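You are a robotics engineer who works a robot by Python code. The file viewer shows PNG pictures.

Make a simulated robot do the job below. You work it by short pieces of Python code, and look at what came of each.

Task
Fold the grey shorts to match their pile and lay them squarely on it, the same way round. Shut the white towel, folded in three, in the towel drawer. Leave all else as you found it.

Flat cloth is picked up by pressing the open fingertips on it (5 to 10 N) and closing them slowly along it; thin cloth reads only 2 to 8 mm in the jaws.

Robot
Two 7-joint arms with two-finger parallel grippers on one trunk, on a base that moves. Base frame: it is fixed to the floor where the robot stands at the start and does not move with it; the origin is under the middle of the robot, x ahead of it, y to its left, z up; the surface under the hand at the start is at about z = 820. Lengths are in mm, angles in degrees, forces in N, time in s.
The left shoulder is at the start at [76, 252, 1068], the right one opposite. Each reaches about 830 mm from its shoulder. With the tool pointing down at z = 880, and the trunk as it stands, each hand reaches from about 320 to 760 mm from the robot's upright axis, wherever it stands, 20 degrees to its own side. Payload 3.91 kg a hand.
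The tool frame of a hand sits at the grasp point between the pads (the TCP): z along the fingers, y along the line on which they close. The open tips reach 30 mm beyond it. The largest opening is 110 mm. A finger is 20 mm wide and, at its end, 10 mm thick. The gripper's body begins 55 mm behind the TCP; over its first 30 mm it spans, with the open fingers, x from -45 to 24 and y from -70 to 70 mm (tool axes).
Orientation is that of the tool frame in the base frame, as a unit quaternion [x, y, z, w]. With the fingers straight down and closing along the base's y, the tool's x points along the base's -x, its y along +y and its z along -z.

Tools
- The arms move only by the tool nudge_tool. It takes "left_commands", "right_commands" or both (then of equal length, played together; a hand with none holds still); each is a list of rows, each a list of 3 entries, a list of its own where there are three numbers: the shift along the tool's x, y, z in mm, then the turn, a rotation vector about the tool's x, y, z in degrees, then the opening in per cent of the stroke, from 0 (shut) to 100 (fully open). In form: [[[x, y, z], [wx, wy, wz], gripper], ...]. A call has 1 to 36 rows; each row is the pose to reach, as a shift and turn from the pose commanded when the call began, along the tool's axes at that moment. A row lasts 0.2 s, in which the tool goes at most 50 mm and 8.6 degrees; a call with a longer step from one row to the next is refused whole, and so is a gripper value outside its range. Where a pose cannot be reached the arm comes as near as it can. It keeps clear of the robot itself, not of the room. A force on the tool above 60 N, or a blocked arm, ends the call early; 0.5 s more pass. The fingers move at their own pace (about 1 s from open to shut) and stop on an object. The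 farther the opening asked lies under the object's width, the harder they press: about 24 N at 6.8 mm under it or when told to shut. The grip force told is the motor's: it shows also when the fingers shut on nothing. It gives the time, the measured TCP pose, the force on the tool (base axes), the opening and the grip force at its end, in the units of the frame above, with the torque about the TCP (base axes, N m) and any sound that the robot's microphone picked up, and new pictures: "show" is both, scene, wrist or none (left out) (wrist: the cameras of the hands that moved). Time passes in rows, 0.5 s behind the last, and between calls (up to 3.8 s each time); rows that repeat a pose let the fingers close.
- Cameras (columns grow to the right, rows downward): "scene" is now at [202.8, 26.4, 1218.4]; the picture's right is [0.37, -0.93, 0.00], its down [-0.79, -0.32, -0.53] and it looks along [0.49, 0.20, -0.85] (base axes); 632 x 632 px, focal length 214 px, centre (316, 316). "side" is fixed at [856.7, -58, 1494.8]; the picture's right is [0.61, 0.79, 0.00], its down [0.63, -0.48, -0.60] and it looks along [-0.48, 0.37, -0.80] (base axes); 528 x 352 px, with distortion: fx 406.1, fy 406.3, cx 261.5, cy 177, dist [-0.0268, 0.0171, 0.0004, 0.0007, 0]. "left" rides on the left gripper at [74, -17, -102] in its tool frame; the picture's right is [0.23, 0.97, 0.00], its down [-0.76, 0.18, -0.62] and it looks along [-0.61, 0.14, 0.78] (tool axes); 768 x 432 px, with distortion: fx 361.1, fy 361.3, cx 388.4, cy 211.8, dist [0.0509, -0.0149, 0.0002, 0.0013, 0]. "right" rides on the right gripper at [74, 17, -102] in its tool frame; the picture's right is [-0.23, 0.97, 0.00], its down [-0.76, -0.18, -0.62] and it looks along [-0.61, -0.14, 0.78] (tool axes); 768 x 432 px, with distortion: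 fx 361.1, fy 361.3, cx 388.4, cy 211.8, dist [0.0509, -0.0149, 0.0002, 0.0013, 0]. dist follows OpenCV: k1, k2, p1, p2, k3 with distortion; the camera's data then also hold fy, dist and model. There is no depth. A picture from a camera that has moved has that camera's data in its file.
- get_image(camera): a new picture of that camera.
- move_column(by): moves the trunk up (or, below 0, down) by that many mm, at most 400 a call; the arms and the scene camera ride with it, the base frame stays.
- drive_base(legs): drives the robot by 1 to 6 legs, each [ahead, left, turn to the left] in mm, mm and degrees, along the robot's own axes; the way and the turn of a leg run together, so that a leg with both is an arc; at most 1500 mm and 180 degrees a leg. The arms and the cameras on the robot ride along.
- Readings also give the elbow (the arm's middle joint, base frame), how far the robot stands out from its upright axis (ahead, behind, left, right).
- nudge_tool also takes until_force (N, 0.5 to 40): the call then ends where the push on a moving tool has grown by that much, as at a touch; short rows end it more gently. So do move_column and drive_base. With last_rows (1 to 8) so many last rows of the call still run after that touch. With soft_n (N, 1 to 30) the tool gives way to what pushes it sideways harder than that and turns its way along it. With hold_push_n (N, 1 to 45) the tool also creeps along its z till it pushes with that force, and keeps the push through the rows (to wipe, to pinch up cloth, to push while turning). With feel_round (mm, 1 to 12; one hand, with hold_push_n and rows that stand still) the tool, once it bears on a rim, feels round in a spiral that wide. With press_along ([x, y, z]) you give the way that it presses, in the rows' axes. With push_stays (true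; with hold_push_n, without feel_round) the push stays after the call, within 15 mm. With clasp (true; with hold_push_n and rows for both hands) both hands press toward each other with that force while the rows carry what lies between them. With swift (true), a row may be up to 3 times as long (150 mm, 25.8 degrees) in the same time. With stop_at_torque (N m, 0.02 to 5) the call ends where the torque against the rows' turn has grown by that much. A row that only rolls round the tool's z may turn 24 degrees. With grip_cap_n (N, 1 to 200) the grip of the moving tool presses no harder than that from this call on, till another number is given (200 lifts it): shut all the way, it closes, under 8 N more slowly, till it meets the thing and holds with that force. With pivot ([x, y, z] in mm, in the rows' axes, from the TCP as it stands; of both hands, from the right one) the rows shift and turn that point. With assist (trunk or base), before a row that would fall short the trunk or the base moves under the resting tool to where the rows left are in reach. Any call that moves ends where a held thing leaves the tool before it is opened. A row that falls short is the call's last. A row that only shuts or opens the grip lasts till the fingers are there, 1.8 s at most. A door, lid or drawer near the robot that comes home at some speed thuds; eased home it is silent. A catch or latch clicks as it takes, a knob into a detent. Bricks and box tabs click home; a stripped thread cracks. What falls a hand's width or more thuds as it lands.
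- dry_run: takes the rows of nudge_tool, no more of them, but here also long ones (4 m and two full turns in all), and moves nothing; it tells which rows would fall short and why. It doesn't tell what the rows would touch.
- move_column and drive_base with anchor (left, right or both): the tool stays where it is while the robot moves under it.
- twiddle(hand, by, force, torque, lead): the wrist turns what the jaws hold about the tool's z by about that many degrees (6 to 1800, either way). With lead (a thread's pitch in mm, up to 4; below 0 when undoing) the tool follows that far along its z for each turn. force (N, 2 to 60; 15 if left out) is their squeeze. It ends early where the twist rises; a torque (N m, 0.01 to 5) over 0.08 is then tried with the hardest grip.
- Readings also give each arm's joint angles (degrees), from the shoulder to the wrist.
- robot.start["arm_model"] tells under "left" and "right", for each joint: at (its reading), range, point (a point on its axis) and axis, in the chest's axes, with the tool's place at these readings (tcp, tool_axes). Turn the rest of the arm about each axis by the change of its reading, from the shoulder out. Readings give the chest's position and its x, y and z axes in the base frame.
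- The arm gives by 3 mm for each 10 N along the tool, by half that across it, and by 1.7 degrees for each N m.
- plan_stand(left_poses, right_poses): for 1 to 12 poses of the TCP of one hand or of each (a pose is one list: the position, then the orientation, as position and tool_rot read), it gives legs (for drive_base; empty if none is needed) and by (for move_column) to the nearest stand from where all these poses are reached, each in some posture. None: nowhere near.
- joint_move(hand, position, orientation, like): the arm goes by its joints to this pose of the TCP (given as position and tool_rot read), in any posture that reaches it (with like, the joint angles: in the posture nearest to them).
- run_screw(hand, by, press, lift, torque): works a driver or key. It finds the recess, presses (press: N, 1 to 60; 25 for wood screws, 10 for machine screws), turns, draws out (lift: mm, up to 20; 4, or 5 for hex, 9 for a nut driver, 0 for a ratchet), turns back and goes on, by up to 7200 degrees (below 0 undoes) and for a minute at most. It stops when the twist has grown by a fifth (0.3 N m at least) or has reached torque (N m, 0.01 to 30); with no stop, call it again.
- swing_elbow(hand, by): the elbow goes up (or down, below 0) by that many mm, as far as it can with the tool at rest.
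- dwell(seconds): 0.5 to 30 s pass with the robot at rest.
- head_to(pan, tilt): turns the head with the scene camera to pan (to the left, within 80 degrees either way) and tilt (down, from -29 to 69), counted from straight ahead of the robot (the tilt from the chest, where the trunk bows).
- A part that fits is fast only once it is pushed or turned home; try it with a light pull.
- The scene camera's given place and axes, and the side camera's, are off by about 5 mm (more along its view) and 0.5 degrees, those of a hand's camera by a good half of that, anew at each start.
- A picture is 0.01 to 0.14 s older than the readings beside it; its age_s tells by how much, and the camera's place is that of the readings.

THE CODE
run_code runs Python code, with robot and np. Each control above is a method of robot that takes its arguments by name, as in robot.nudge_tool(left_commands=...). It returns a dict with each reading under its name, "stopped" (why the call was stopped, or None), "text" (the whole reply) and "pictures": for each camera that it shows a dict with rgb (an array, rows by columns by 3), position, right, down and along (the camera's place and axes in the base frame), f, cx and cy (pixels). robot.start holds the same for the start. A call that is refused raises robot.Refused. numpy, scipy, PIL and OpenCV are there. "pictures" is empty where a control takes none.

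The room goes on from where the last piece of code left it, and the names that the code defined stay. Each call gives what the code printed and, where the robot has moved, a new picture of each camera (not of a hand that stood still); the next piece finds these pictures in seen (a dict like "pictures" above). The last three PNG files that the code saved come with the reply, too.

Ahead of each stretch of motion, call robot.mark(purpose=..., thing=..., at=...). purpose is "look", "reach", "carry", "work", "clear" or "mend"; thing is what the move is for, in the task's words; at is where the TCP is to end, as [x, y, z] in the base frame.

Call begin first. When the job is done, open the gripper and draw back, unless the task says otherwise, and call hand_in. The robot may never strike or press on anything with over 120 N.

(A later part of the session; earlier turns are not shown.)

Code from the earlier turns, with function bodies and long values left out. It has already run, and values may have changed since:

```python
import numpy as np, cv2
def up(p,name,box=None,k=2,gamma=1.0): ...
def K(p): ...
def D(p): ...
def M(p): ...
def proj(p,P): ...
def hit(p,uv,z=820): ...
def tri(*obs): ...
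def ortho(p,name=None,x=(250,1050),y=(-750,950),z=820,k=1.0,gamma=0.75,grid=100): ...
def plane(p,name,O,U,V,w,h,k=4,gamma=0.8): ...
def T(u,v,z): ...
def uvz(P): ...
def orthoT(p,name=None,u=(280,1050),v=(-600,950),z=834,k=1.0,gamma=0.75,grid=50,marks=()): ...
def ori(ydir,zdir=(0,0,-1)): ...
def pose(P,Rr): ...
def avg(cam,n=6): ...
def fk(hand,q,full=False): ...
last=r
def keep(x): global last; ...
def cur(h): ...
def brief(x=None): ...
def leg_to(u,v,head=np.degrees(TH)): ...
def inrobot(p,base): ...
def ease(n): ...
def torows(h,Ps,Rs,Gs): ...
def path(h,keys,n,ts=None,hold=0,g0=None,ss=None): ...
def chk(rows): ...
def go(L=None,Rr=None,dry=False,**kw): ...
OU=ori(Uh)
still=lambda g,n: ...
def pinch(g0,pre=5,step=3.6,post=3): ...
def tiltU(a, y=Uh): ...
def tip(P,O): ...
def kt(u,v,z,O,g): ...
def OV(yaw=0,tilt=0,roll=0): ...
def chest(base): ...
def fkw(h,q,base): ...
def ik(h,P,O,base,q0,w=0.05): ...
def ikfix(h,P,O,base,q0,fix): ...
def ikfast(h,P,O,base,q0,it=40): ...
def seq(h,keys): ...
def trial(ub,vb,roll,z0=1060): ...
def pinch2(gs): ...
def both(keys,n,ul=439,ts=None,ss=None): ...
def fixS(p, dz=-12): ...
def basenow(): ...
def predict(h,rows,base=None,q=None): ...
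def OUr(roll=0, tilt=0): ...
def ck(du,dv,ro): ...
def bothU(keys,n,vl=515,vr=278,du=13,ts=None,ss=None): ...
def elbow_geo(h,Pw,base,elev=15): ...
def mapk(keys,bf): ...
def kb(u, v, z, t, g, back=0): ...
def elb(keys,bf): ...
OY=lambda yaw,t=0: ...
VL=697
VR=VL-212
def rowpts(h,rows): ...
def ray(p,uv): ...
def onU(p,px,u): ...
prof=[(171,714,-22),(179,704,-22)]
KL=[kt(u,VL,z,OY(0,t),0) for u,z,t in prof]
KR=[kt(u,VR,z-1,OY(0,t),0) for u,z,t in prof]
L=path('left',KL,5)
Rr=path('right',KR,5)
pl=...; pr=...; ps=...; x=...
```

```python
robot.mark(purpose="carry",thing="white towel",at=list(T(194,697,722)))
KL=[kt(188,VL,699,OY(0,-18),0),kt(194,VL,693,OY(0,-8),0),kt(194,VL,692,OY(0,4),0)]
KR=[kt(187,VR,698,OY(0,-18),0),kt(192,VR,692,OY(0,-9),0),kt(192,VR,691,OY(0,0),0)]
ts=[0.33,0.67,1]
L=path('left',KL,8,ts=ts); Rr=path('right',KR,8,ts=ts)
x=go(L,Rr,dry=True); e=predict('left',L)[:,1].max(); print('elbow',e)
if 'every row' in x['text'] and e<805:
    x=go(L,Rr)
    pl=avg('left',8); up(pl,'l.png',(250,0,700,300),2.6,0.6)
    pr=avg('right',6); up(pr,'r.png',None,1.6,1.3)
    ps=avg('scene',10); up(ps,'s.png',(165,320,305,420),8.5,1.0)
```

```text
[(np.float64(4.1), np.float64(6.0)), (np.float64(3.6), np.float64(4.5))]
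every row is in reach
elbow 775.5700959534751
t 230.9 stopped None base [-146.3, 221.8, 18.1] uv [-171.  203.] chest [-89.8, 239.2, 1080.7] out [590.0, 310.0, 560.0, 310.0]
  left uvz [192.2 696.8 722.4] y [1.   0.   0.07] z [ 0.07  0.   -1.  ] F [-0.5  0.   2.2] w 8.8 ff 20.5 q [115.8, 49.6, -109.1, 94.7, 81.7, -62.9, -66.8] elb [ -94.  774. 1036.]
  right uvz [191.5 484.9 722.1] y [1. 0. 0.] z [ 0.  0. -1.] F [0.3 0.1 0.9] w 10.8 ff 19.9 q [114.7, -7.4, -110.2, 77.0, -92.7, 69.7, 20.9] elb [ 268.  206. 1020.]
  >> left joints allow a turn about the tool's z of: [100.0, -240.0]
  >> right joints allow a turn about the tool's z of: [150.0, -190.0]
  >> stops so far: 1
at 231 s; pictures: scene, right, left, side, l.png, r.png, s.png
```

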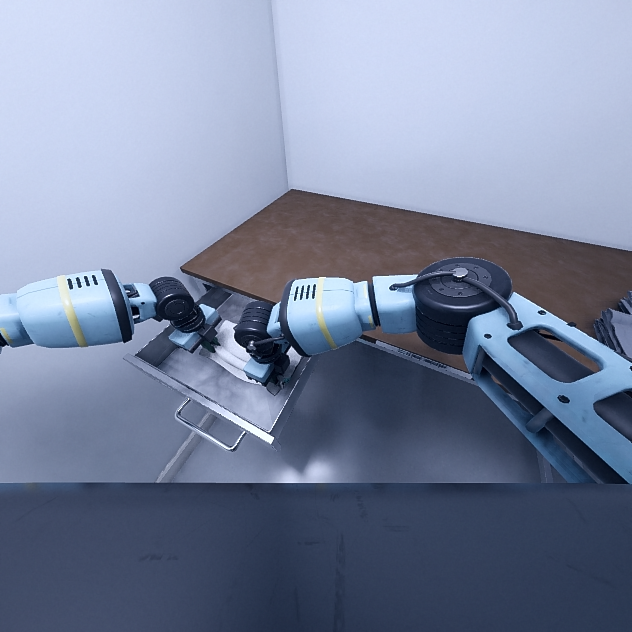

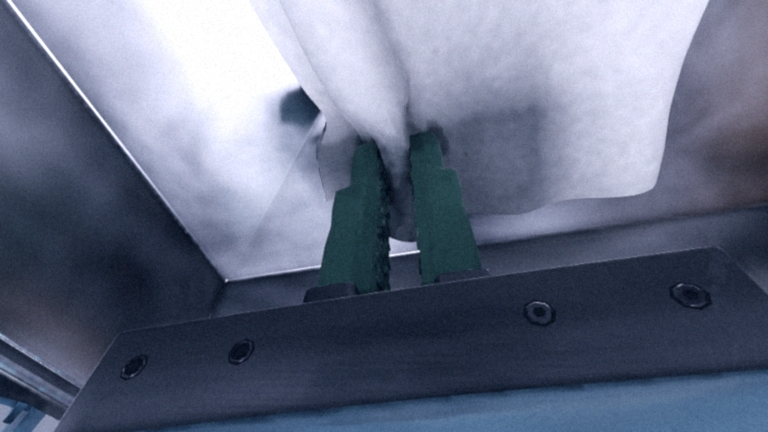

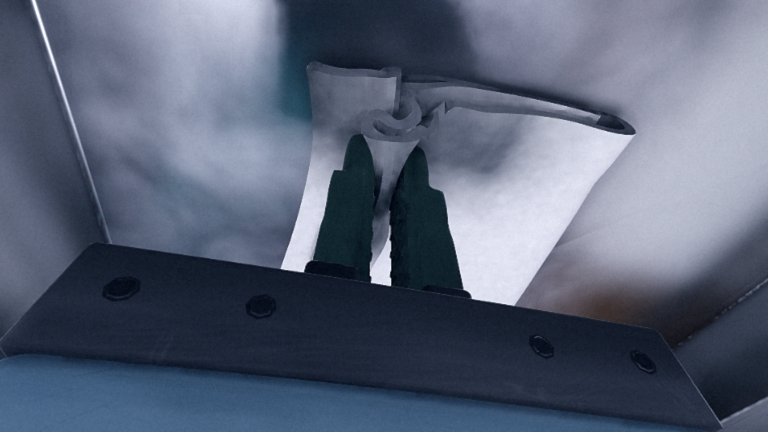

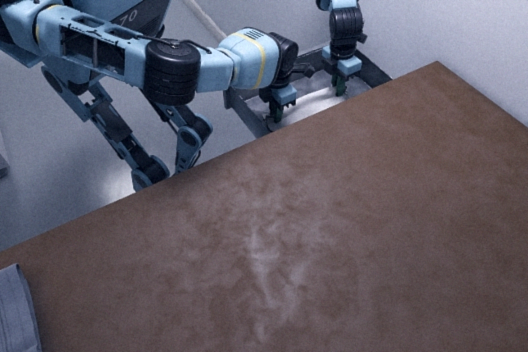

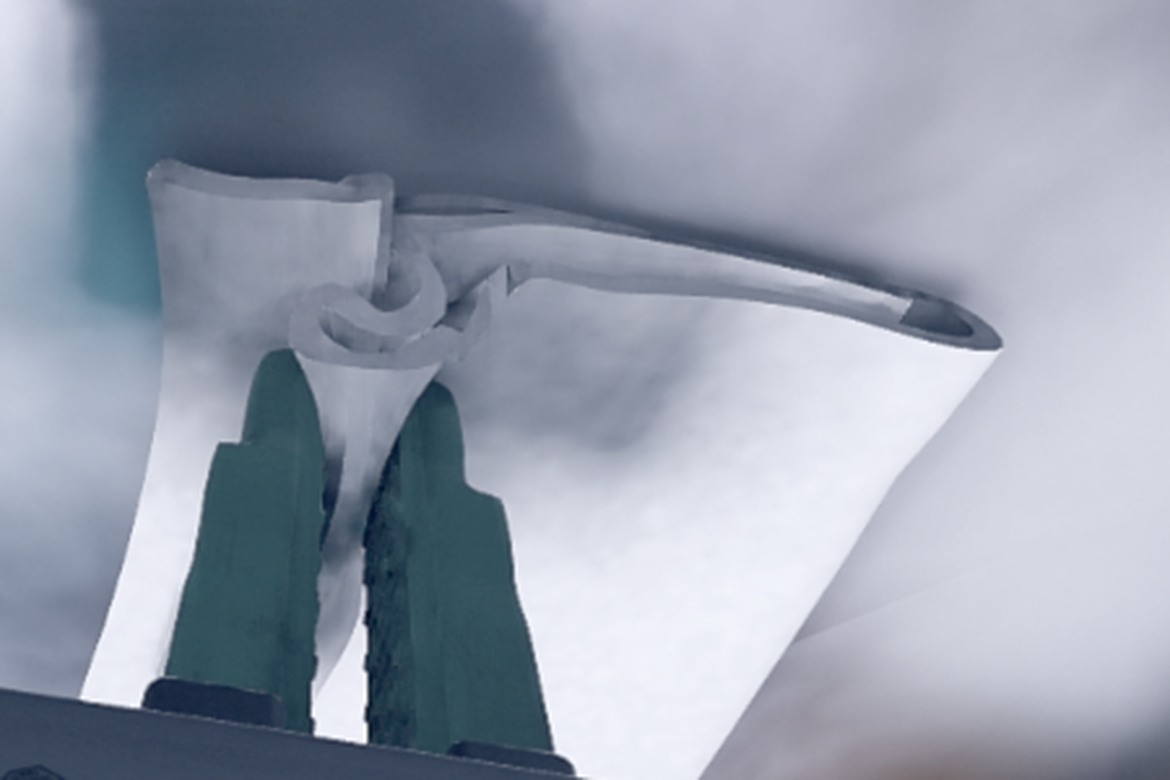

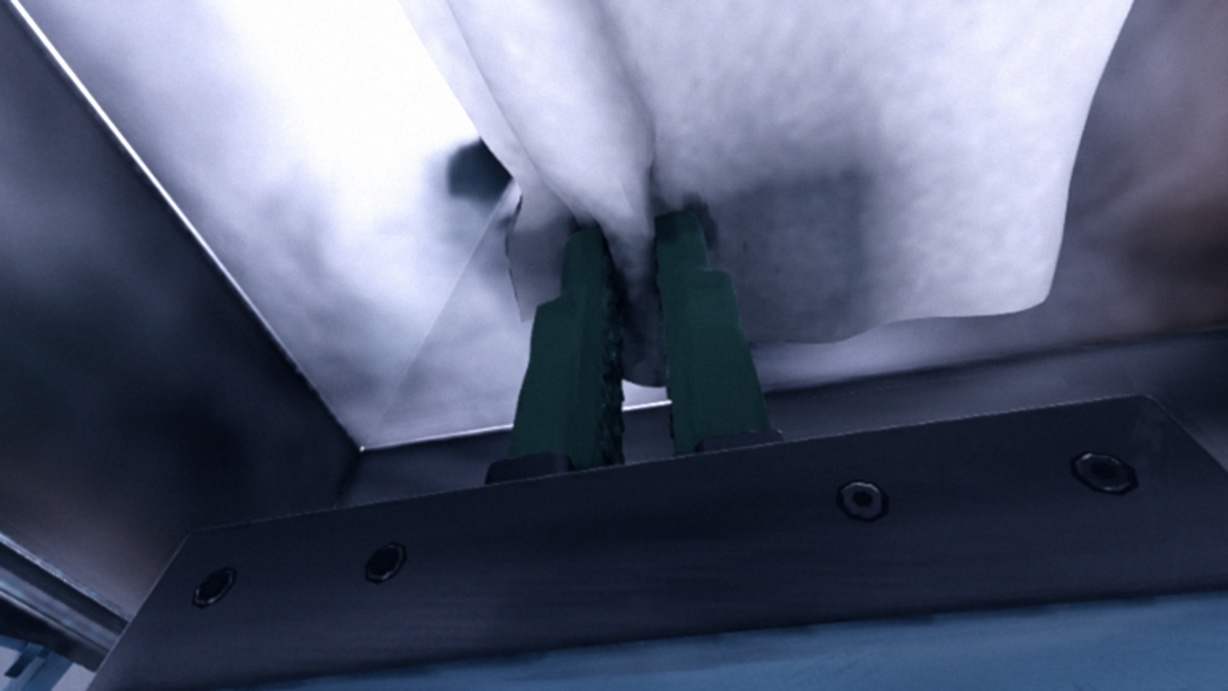

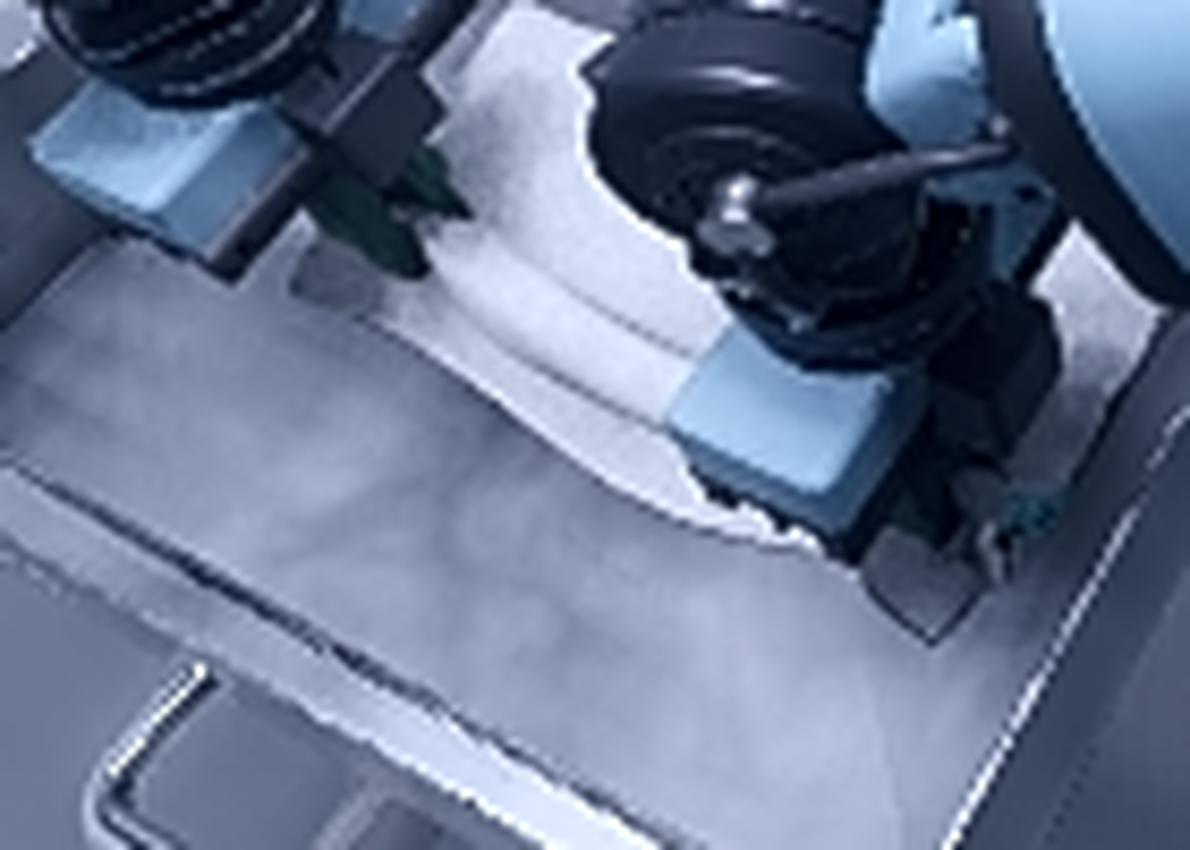

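```python
robot.mark(purpose="clear",thing="white towel",at=list(T(192,697,720)))
gs=[0,0,14,21,28,35,42,42]
x=go(pinch2(gs),pinch2(gs),hold_push_n=5)
pl=avg('left',8); up(pl,'l.png',(230,0,700,300),2.6,0.6)
pr=avg('right',6); up(pr,'r.png',None,1.6,1.3)
ps=avg('scene',10); up(ps,'s.png',(165,310,305,410),8.5,1.0)
```

```text
t 243.6 stopped None base [-146.3, 221.8, 18.1] uv [-171.  203.] chest [-90.0, 239.1, 1080.7] out [590.0, 310.0, 560.0, 310.0]
  left uvz [192.4 696.8 719.4] y [1.   0.   0.08] z [ 0.08  0.   -1.  ] F [-0.4 -0.   2.3] w 45.8 ff 0.1 q [115.2, 49.4, -108.8, 94.4, 81.3, -62.6, -66.8] elb [ -94.  774. 1033.]
  right uvz [191.4 484.8 716.5] y [1. 0. 0.] z [ 0.  0. -1.] F [-1.3 -0.3  4.8] w 45.8 ff 0.1 q [114.1, -7.5, -110.5, 76.5, -93.1, 69.4, 20.9] elb [ 267.  206. 1016.]
  >> left joints allow a turn about the tool's z of: [100.0, -240.0]
  >> right joints allow a turn about the tool's z of: [150.0, -190.0]
  >> stops so far: 1
at 244 s; pictures: scene, right, left, side, l.png, r.png, s.png
```

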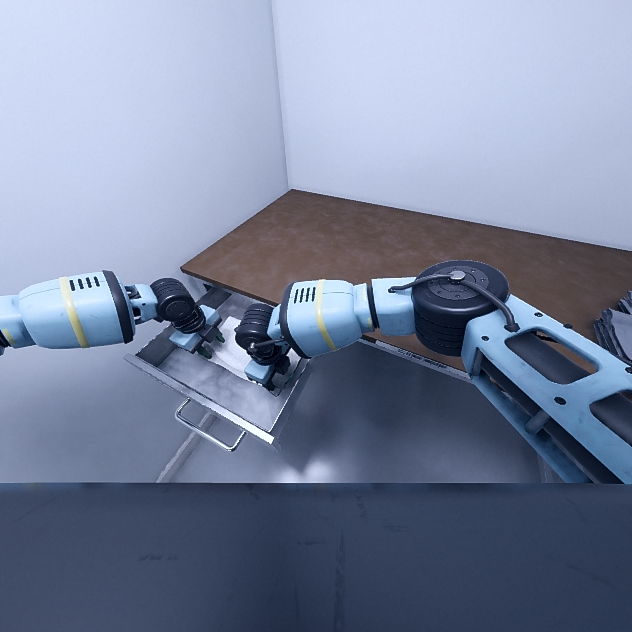

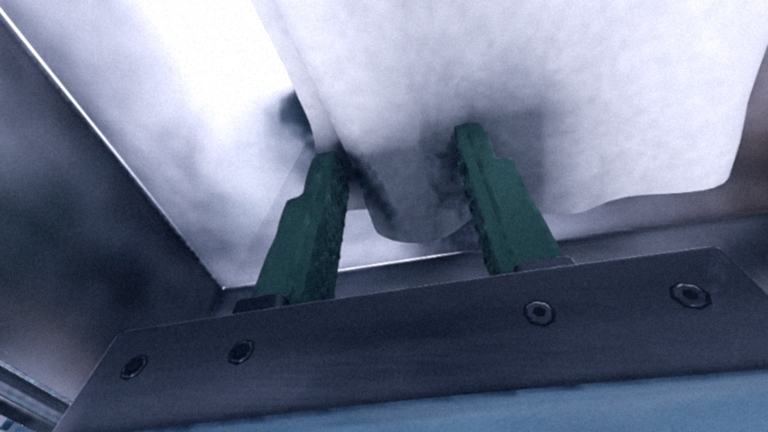

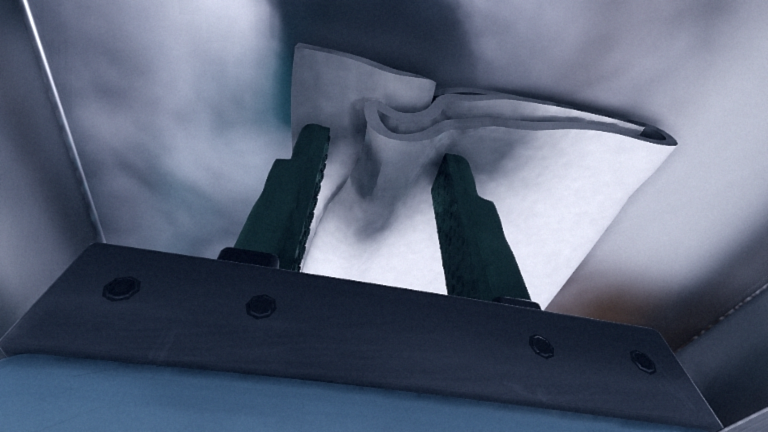

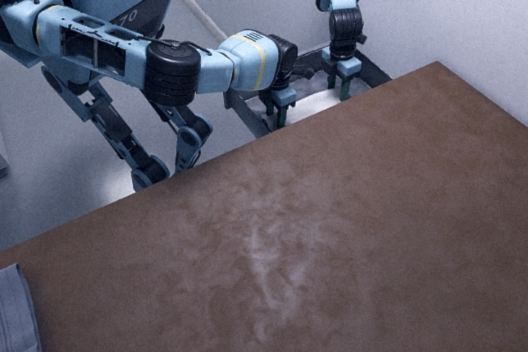

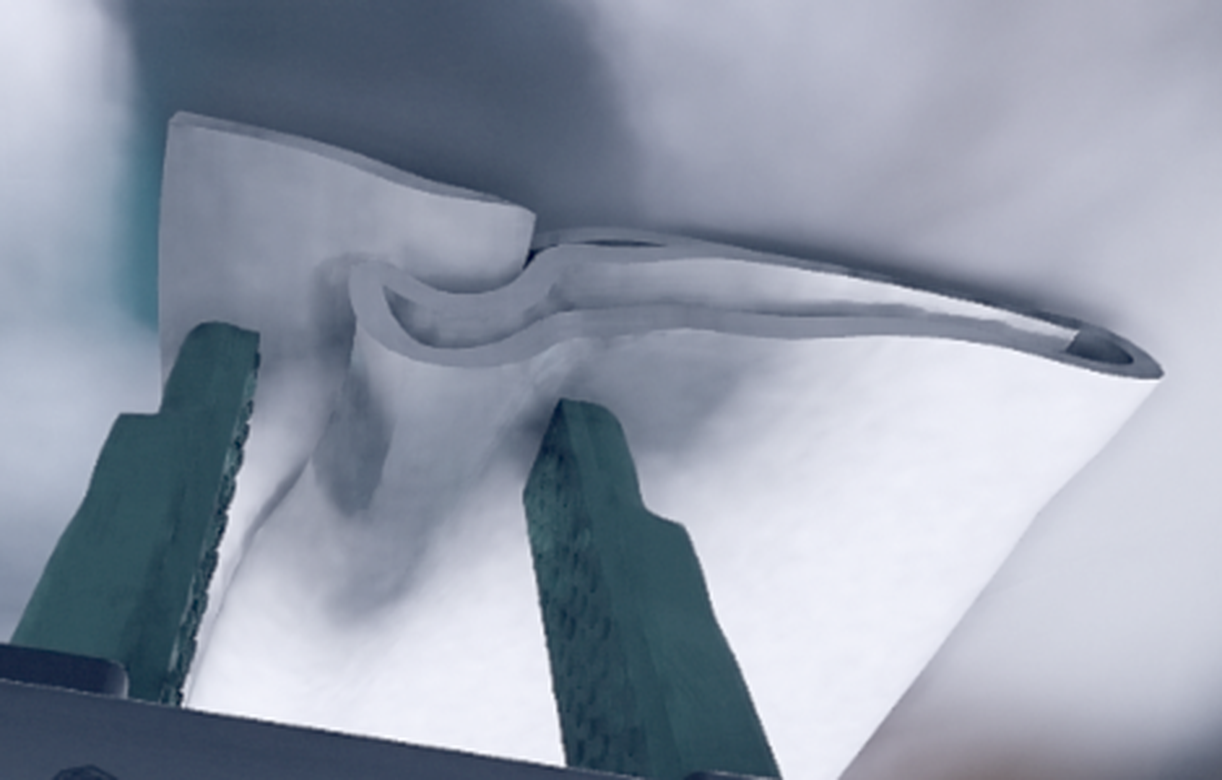

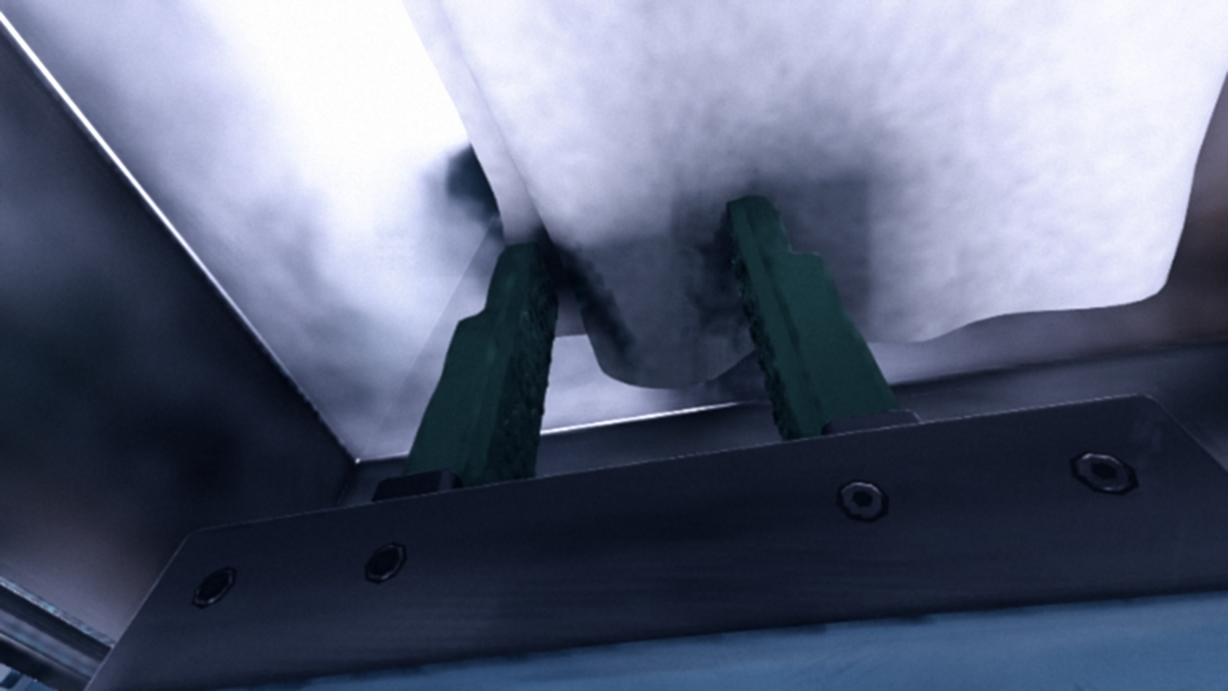

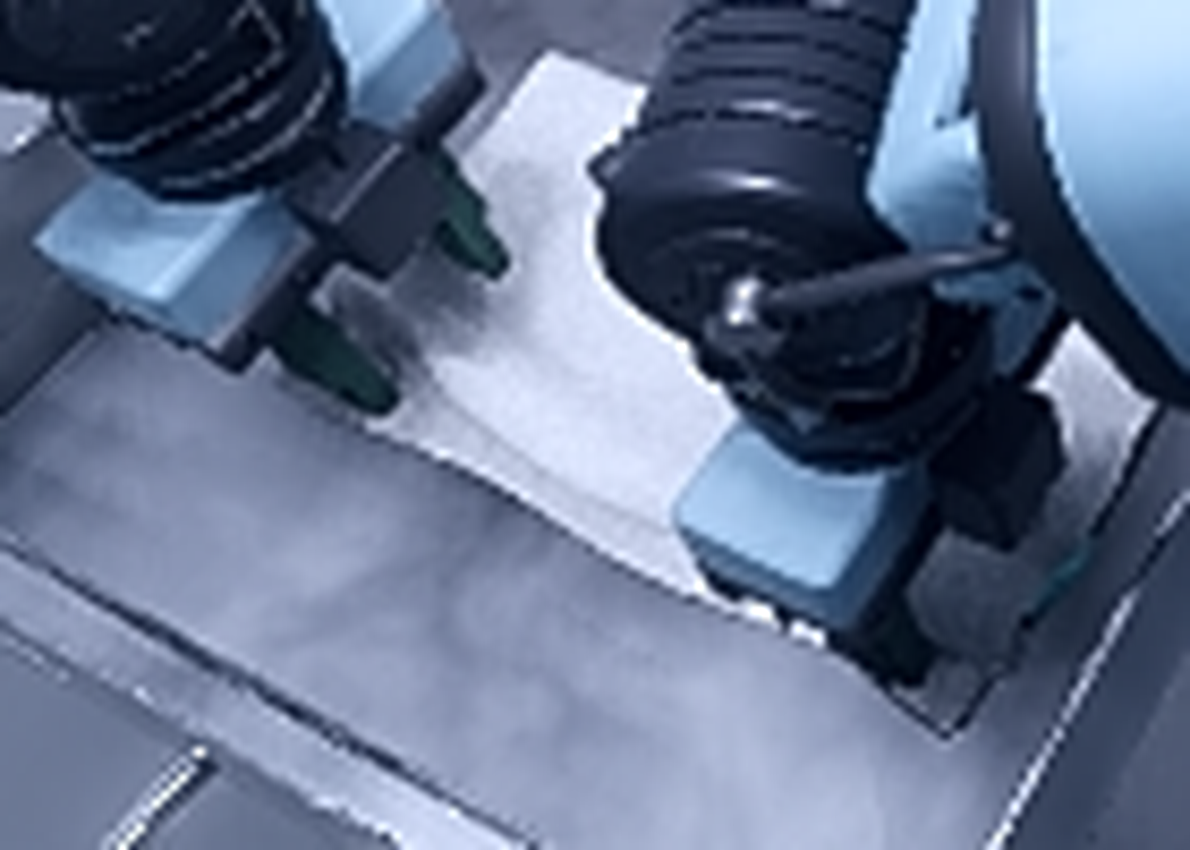

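```python
KL=[(T(190,696,765),OY(0,3),42),(T(165,680,822),OU,38),(T(70,615,835),OU,30),(T(17,584.5,812),OU,28)]
KR=[(T(191,484,765),OU,42),(T(195,455,835),OU,45),(T(215,300,905),OY(5),50),(T(225,150,930),OY(10),50)]
ts=[0.2,0.42,0.72,1]
L=path('left',KL,16,ts=ts); Rr=path('right',KR,16,ts=ts)
x=go(L,Rr,dry=True); e=predict('left',L)[:,1]; print('elbow',e.round(0))
print(np.array([uvz(p) for p in rowpts('left',L)]).round(0))
print(np.array([uvz(p) for p in rowpts('right',Rr)]).round(0))
```

```text
[(np.float64(36.6), np.float64(1.1)), (np.float64(54.7), np.float64(1.5))]
every row is in reach
elbow [776. 776. 777. 779. 780. 783. 785. 789. 792. 795. 796. 797. 797. 797.
 798. 798.]
[[192. 697. 722.]
 [192. 697. 728.]
 [192. 697. 740.]
 [191. 696. 757.]
 [187. 695. 779.]
 [178. 689. 805.]
 [166. 680. 822.]
 [145. 666. 828.]
 [115. 645. 832.]
 [ 85. 625. 835.]
 [ 63. 611. 835.]
 [ 45. 600. 831.]
 [ 31. 592. 824.]
 [ 23. 587. 818.]
 [ 18. 585. 813.]
 [ 17. 585. 812.]]
[[191. 485. 719.]
 [191. 485. 725.]
 [191. 485. 738.]
 [191. 484. 756.]
 [191. 482. 780.]
 [193. 471. 808.]
 [195. 456. 834.]
 [199. 427. 857.]
 [205. 382. 879.]
 [211. 330. 897.]
 [217. 284. 909.]
 [220. 240. 919.]
 [223. 201. 925.]
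 [224. 173. 929.]
 [225. 156. 930.]
 [225. 150. 930.]]
at 244 s; pictures: scene, side
```

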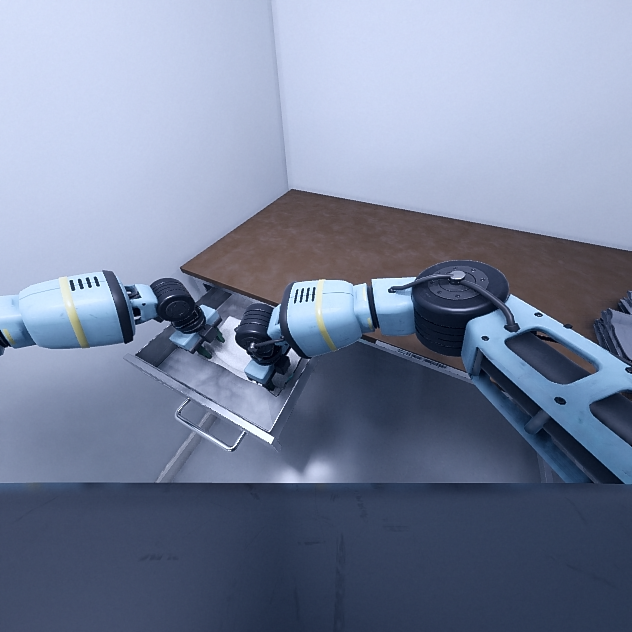

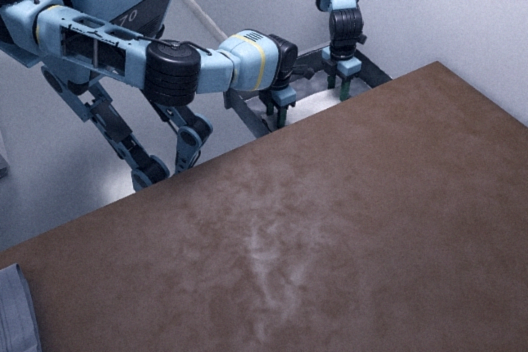

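```python
L=path('left',KL,20,ts=ts); Rr=path('right',KR,20,ts=ts)
x=go(L,Rr,dry=True)
if 'every row' in x['text']:
    robot.mark(purpose="reach",thing="towel drawer",at=list(T(15,584.5,733)))
    x=go(L,Rr)
    pl=avg('left',8); up(pl,'l.png',None,1.6,0.9)
    ps=avg('scene',12); up(ps,'s.png',(165,290,335,430),7,1.2)
    orthoT(fixS(ps),'o.png',u=(60,400),v=(380,830),z=690,k=2.4,grid=50,gamma=1.3)
```

```text
[(np.float64(30.3), np.float64(0.9)), (np.float64(44.0), np.float64(1.2))]
every row is in reach
t 247.9 stopped None base [-146.3, 221.8, 18.1] uv [-171.  203.] chest [-89.7, 239.2, 1079.8] out [400.0, 310.0, 620.0, 580.0]
  left uvz [ 17.7 584.9 811.4] y [ 1. -0. -0.] z [-0.  0. -1.] F [-0.6  0.2  0.7] w 32.8 ff 0.0 q [124.0, 68.0, -108.6, 142.1, 77.2, -79.4, -39.9] elb [-196.  797. 1065.]
  right uvz [226.9 151.1 929.7] y [ 0.98  0.17 -0.  ] z [-0. -0. -1.] F [-0.1 -0.1  0.1] w 55.0 ff 0.0 q [138.9, 57.2, -96.8, 141.1, -78.2, 87.7, 8.1] elb [ 295. -150. 1126.]
  >> left joints allow a turn about the tool's z of: [130.0, -210.0]
  >> right joints allow a turn about the tool's z of: [160.0, -180.0]
  >> stops so far: 1
at 248 s; pictures: scene, right, left, side, l.png, s.png, o.png
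```

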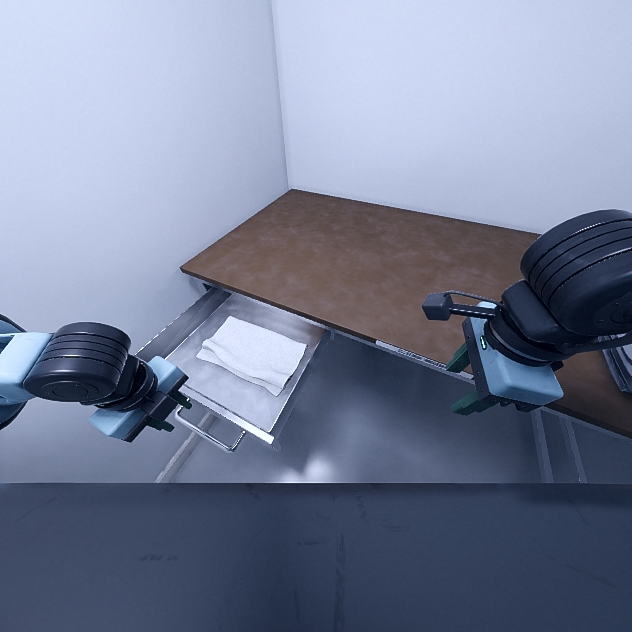

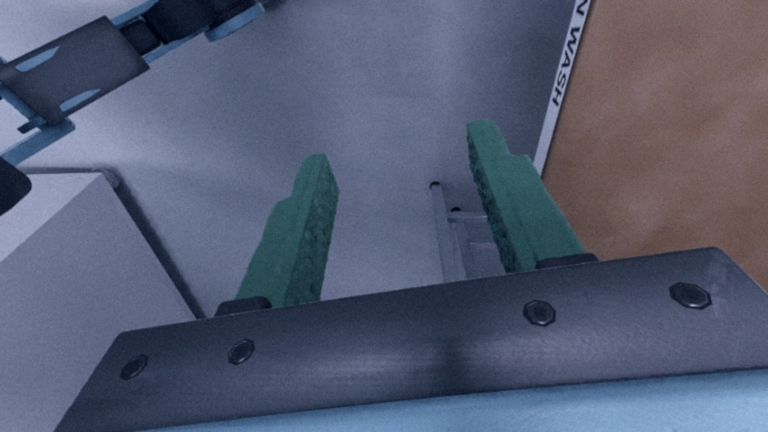

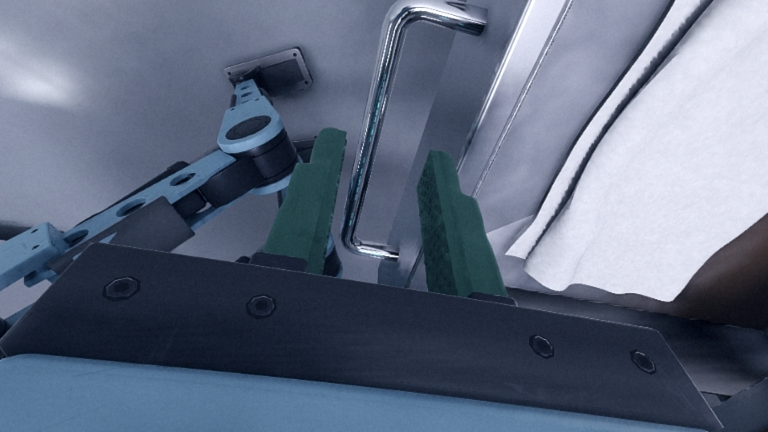

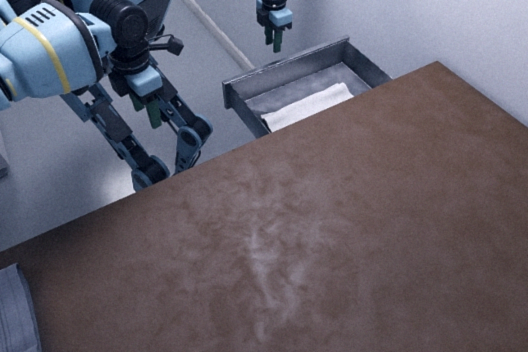

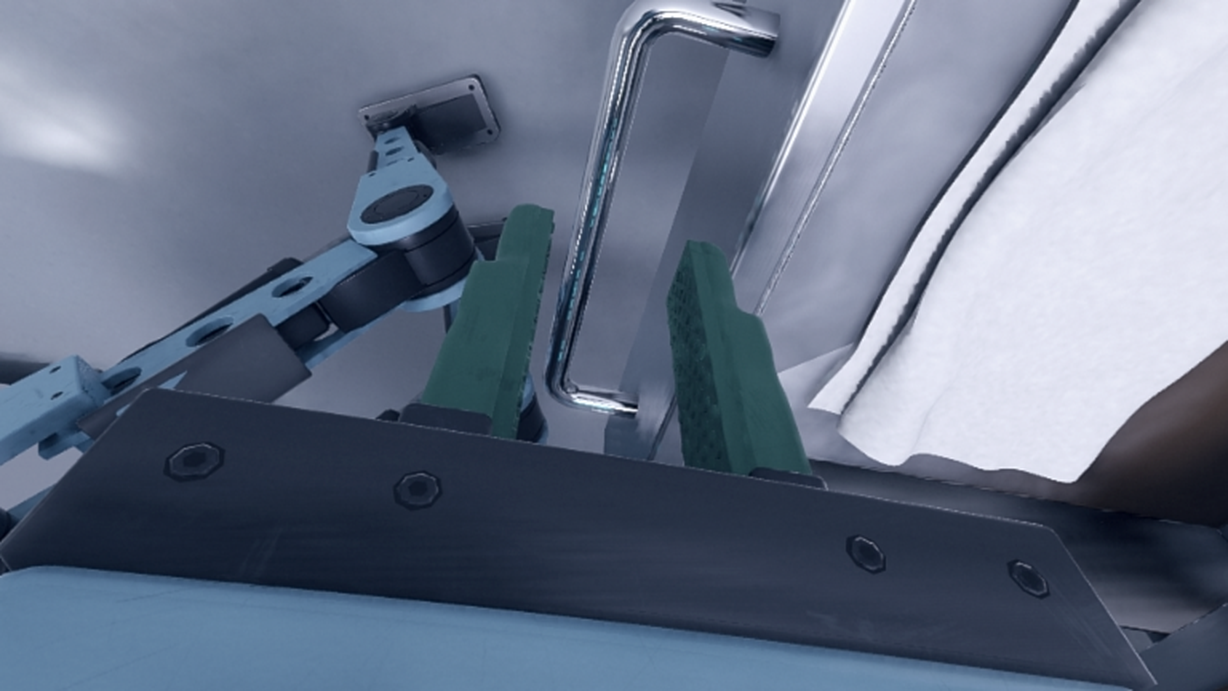

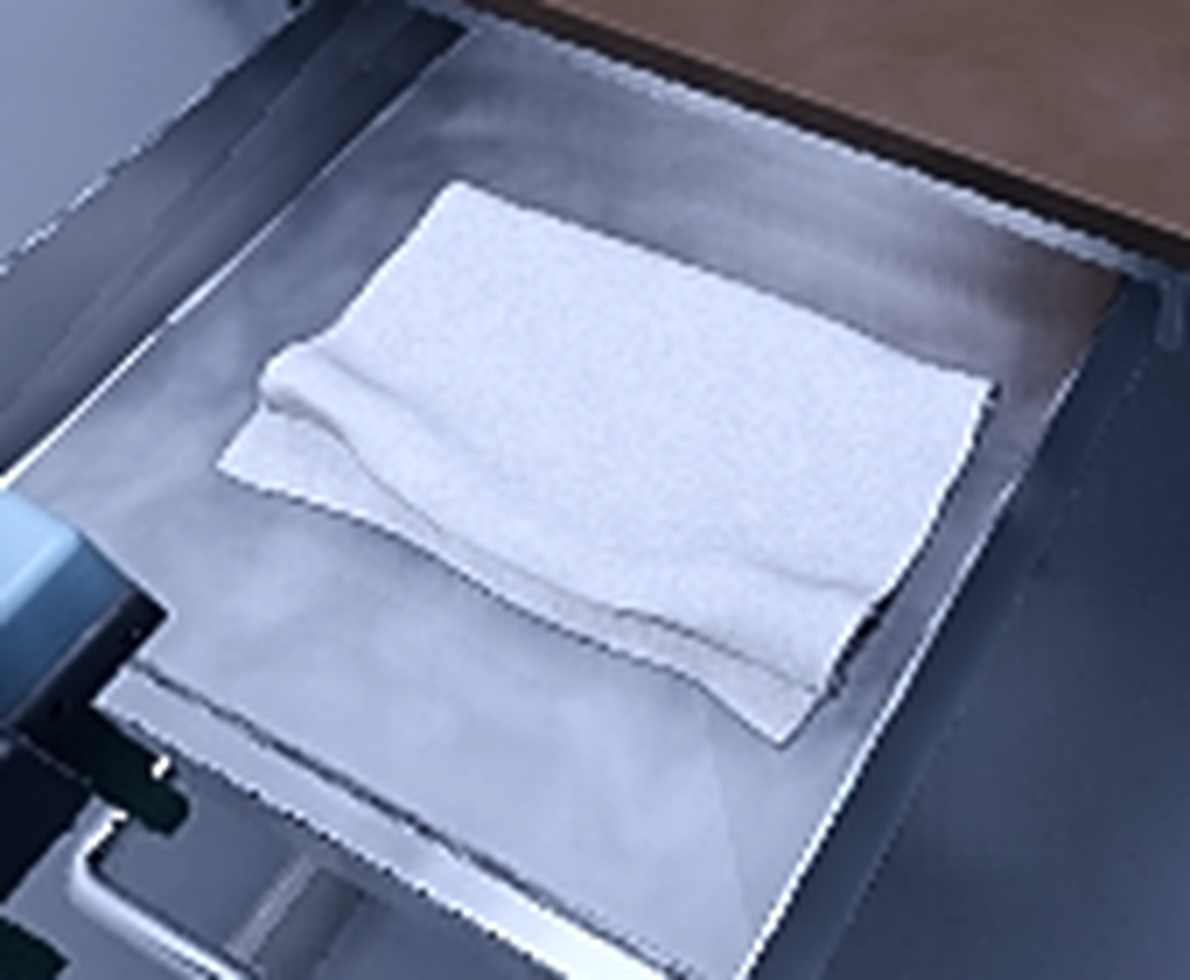

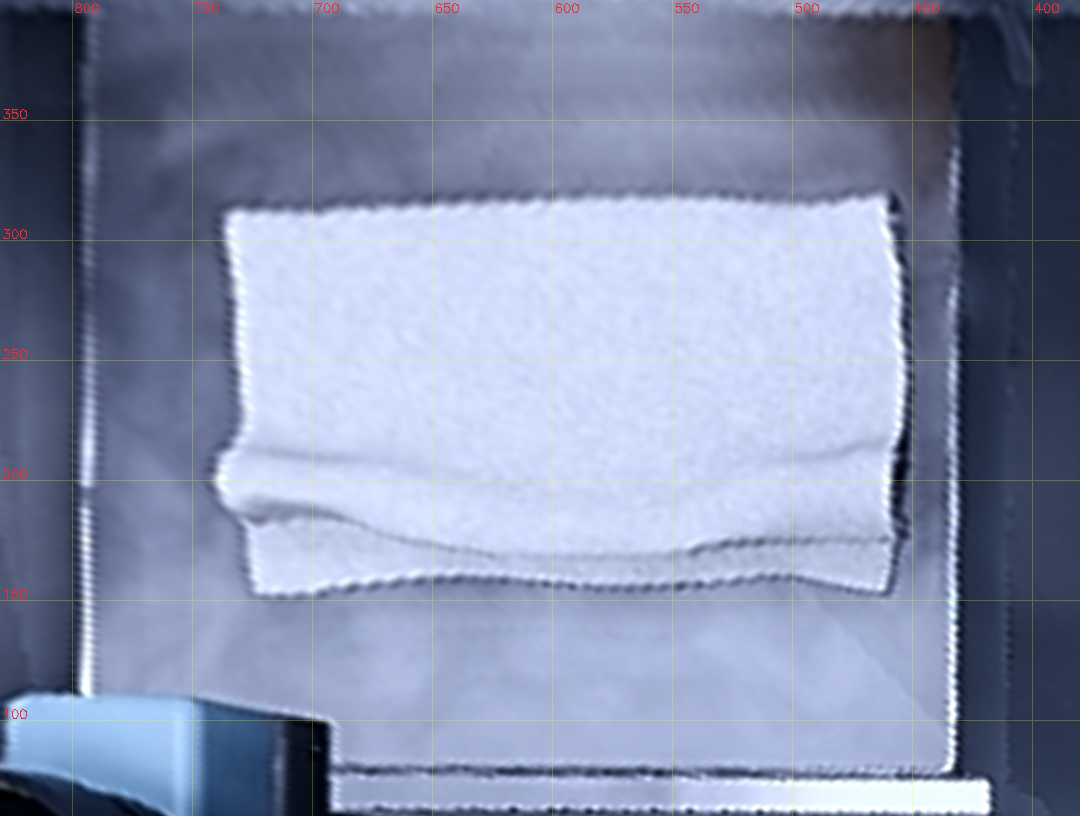

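```python
for px in [(612/1.6,130/1.6),(592/1.6,215/1.6),(570/1.6,310/1.6)]:
    print(uvz(hit(pl,px,719.5)).round(1))
K=[(T(15,584.5,733),OU,28),kb(84,585,719.5,8,0),kb(160,585,719.5,20,0),kb(225,585,719.5,33,0),kb(284.5,585,719.5,35,0)]
y=robot.dry_run(left_commands=seq('left',K)); print(y['text']); print(elb(K,basenow()))
# clearance of the gripper's body from the table edge along the stroke
for u,t in [(84,8),(160,20),(200,28),(225,33),(260,35),(286,35)]:
    P,O,g=kb(u,585,719.5,t,0)
    print(u,t,[uvz(P+O.apply([0,70,-b]))[[0,2]].round(0) for b in (55,85,110)])
```

```text
[ 12.2 592.9 719.5]
[ 11.7 561.3 719.5]
[ 11.2 517.2 719.5]
every row is in reach
[872, 866, 858, 849, 831]
84 8 [array([144., 796.]), array([140., 825.]), array([136., 850.])]
160 20 [array([203., 806.]), array([193., 835.]), array([184., 858.])]
200 28 [array([230., 812.]), array([216., 838.]), array([205., 860.])]
225 33 [array([247., 814.]), array([231., 839.]), array([217., 860.])]
260 35 [array([279., 815.]), array([262., 839.]), array([247., 860.])]
286 35 [array([305., 815.]), array([288., 839.]), array([273., 860.])]
at 248 s; pictures: scene, side
```

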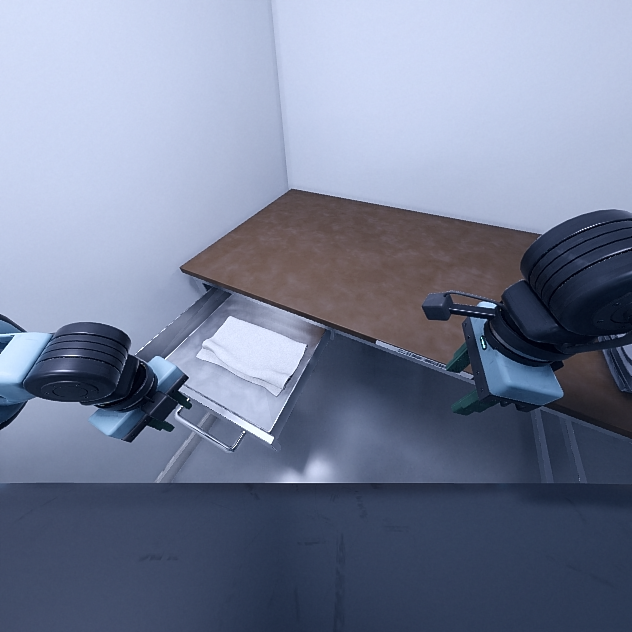

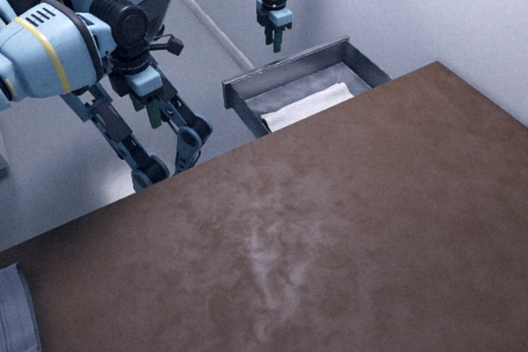

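```python
rows=path('left',[(T(14,584.7,732),OU,26)],7)
rows+=[[rows[-1][0],rows[-1][1],g] for g in (12,0,0)]
x=go(rows)
ok=9<last['left_gripper_width']<15 if 'left_gripper_width' in last else None
print([k for k in last.keys()])
```

```text
t 250.5 stopped None base [-146.3, 221.8, 18.1] uv [-171.  203.] chest [-89.6, 239.2, 1079.8] out [400.0, 310.0, 610.0, 580.0]
  left uvz [ 14.1 584.3 731.7] y [1. 0. 0.] z [ 0. -0. -1.] F [0.2 0.1 0.5] w 11.8 ff 24.3 q [114.2, 64.9, -115.4, 136.6, 63.4, -70.8, -38.0] elb [-183.  794. 1035.]
  right uvz [227.1 151.2 929.8] y [ 0.98  0.17 -0.  ] z [-0. -0. -1.] F [-0.1  0.1  0. ] w 55.0 ff 0.1 q [138.9, 57.1, -96.8, 141.1, -78.1, 87.7, 8.1] elb [ 295. -150. 1127.]
  >> left joints allow a turn about the tool's z of: [140.0, -210.0]
  >> stops so far: 1
['stopped', 'text', 't', 'left_position', 'left_tool_rot', 'left_force', 'left_mean force', 'left_wrist_torque', 'left_grip_width', 'left_finger_force', 'left_joint angles', 'left_elbow', 'right_position', 'right_tool_rot', 'right_force', 'right_mean force', 'right_wrist_torque', 'right_grip_width', 'right_finger_force', 'right_joint angles', 'right_elbow', "left joints allow a turn about the tool's z of", 'trunk travel left (down, up)', 'robot x, y, heading', 'stands out', 'chest position', 'chest axes', 'head pan, tilt', 'stops so far', 'pictures']
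at 251 s; pictures: scene, left, side
```

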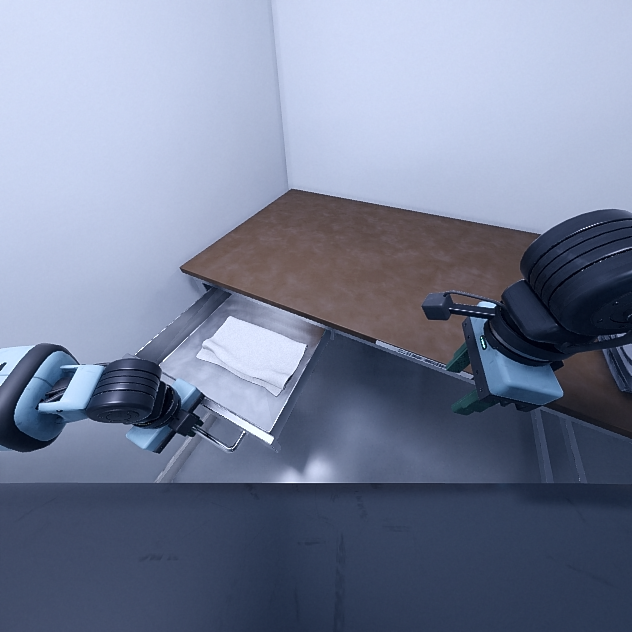

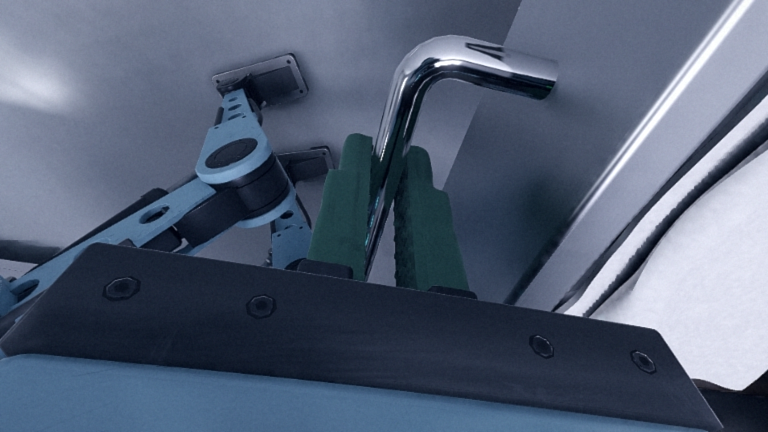

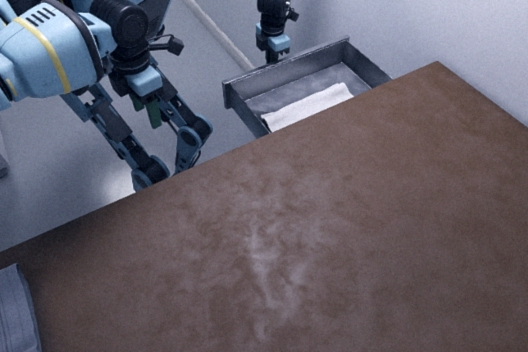

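```python
robot.mark(purpose="work",thing="towel drawer",at=list(kb(284.5,585,719.5,35,0)[0]))
us=np.array([84,160,225,270.]); tl=[8,20,31,35]
K=[kb(u,584.7,719.5,t,0) for u,t in zip(us,tl)]
rows=path('left',K,18,ts=(us-14)/(us[-1]-14))
x=go(rows,dry=True); e=predict('left',rows)[:,1].max(); print('elbow',e)
if 'every row' in x['text'] and e<805:
    x=go(rows)
    if x['stopped'] is None and np.linalg.norm(last['left_force'])<15:
        rows=path('left',[kb(290,584.7,719.5,35,0)],8,ss=np.arange(1,9)/8)
        x=go(rows,until_force=12)
        print(x['text'])
        P,O=cur('left'); print('bar',uvz(P+12*O.apply([0,0,1.])))
```

```text
[(np.float64(18.4), np.float64(3.2))]
every row is in reach
elbow 794.8693948149594
t 254.4 stopped None base [-146.3, 221.8, 18.1] uv [-171.  203.] chest [-89.9, 239.1, 1080.5] out [580.0, 310.0, 540.0, 580.0]
  left uvz [262.6 584.6 729.5] y [0.82 0.   0.57] z [ 0.57 -0.   -0.82] F [-4.2  0.2  0. ] w 11.8 ff 24.5 q [108.3, 44.3, -105.9, 108.2, 39.7, -47.5, -28.8] elb [ -71.  760. 1002.]
  right uvz [226.9 151.2 929.9] y [ 0.98  0.17 -0.  ] z [-0. -0. -1.] F [0.1 0.  0. ] w 55.0 ff 0.0 q [140.3, 57.0, -98.5, 141.1, -78.0, 86.8, 7.9] elb [ 295. -149. 1131.]
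  >> left joints allow a turn about the tool's z of: [180.0, -290.0]
  >> stops so far: 1
t 256.3 stopped None base [-146.5, 221.8, 18.1] uv [-171.  203.] chest [-90.6, 239.0, 1080.5] out [600.0, 310.0, 520.0, 580.0]
  left uvz [279.7 584.6 729.3] y [0.82 0.   0.58] z [ 0.58 -0.   -0.82] F [-8.4 -0.9  1.5] w 11.8 ff 23.8 q [108.4, 42.0, -105.5, 104.6, 41.3, -46.4, -30.2] elb [ -59.  754. 1001.]
  right uvz [226.4 151.  930.2] y [ 0.98  0.17 -0.  ] z [-0. -0. -1.] F [ 0.  -0.1 -0.3] w 55.0 ff 0.1 q [140.3, 57.0, -98.5, 141.1, -78.0, 86.8, 7.9] elb [ 295. -149. 1131.]
  >> left joints allow a turn about the tool's z of: [180.0, -290.0]
  >> heard: click
  >> stops so far: 1
t: 256.3
left_position: [346.0, 548.0, 729.3]
left_tool_rot: [0.712, 0.634, 0.2, 0.226]
left_force: [-8.4, 0.1, 1.5]
left_wrist_torque: [-0.09, 0.02, 0.15]
left_grip_width: 11.8
left_finger_force: 23.8
left_joint angles: [108.4, 42.0, -105.5, 104.6, 41.3, -46.4, -30.2]
left_elbow: [29.0, 756.0, 1000.9]
right_position: [242.5, 123.6, 930.2]
right_tool_rot: [0.686, 0.727, -0.001, 0.0]
right_force: [0.0, -0.1, -0.3]
right_wrist_torque: [0.02, 0.01, -0.01]
right_grip_width: 55.0
right_finger_force: 0.1
right_joint angles: [140.3, 57.0, -98.5, 141.1, -78.0, 86.8, 7.9]
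right_elbow: [275.2, -182.8, 1130.9]
left joints allow a turn about the tool's z of: [180.0, -290.0]
trunk travel left (down, up): [-333.0, 182.0]
robot x, y, heading: [-146.5, 221.8, 18.1]
stands out: [600.0, 310.0, 520.0, 580.0]
chest position: [-90.6, 239.0, 1080.5]
chest axes: [[0.8076, 0.2667, -0.526], [-0.3137, 0.9495, -0.0002], [0.4994, 0.1651, 0.8505]]
head pan, tilt: [0.0, 50.0]
heard: click
stops so far: 1
bar [286.6067546  584.61243688 719.48587646]
at 256 s; pictures: scene, left, side
```

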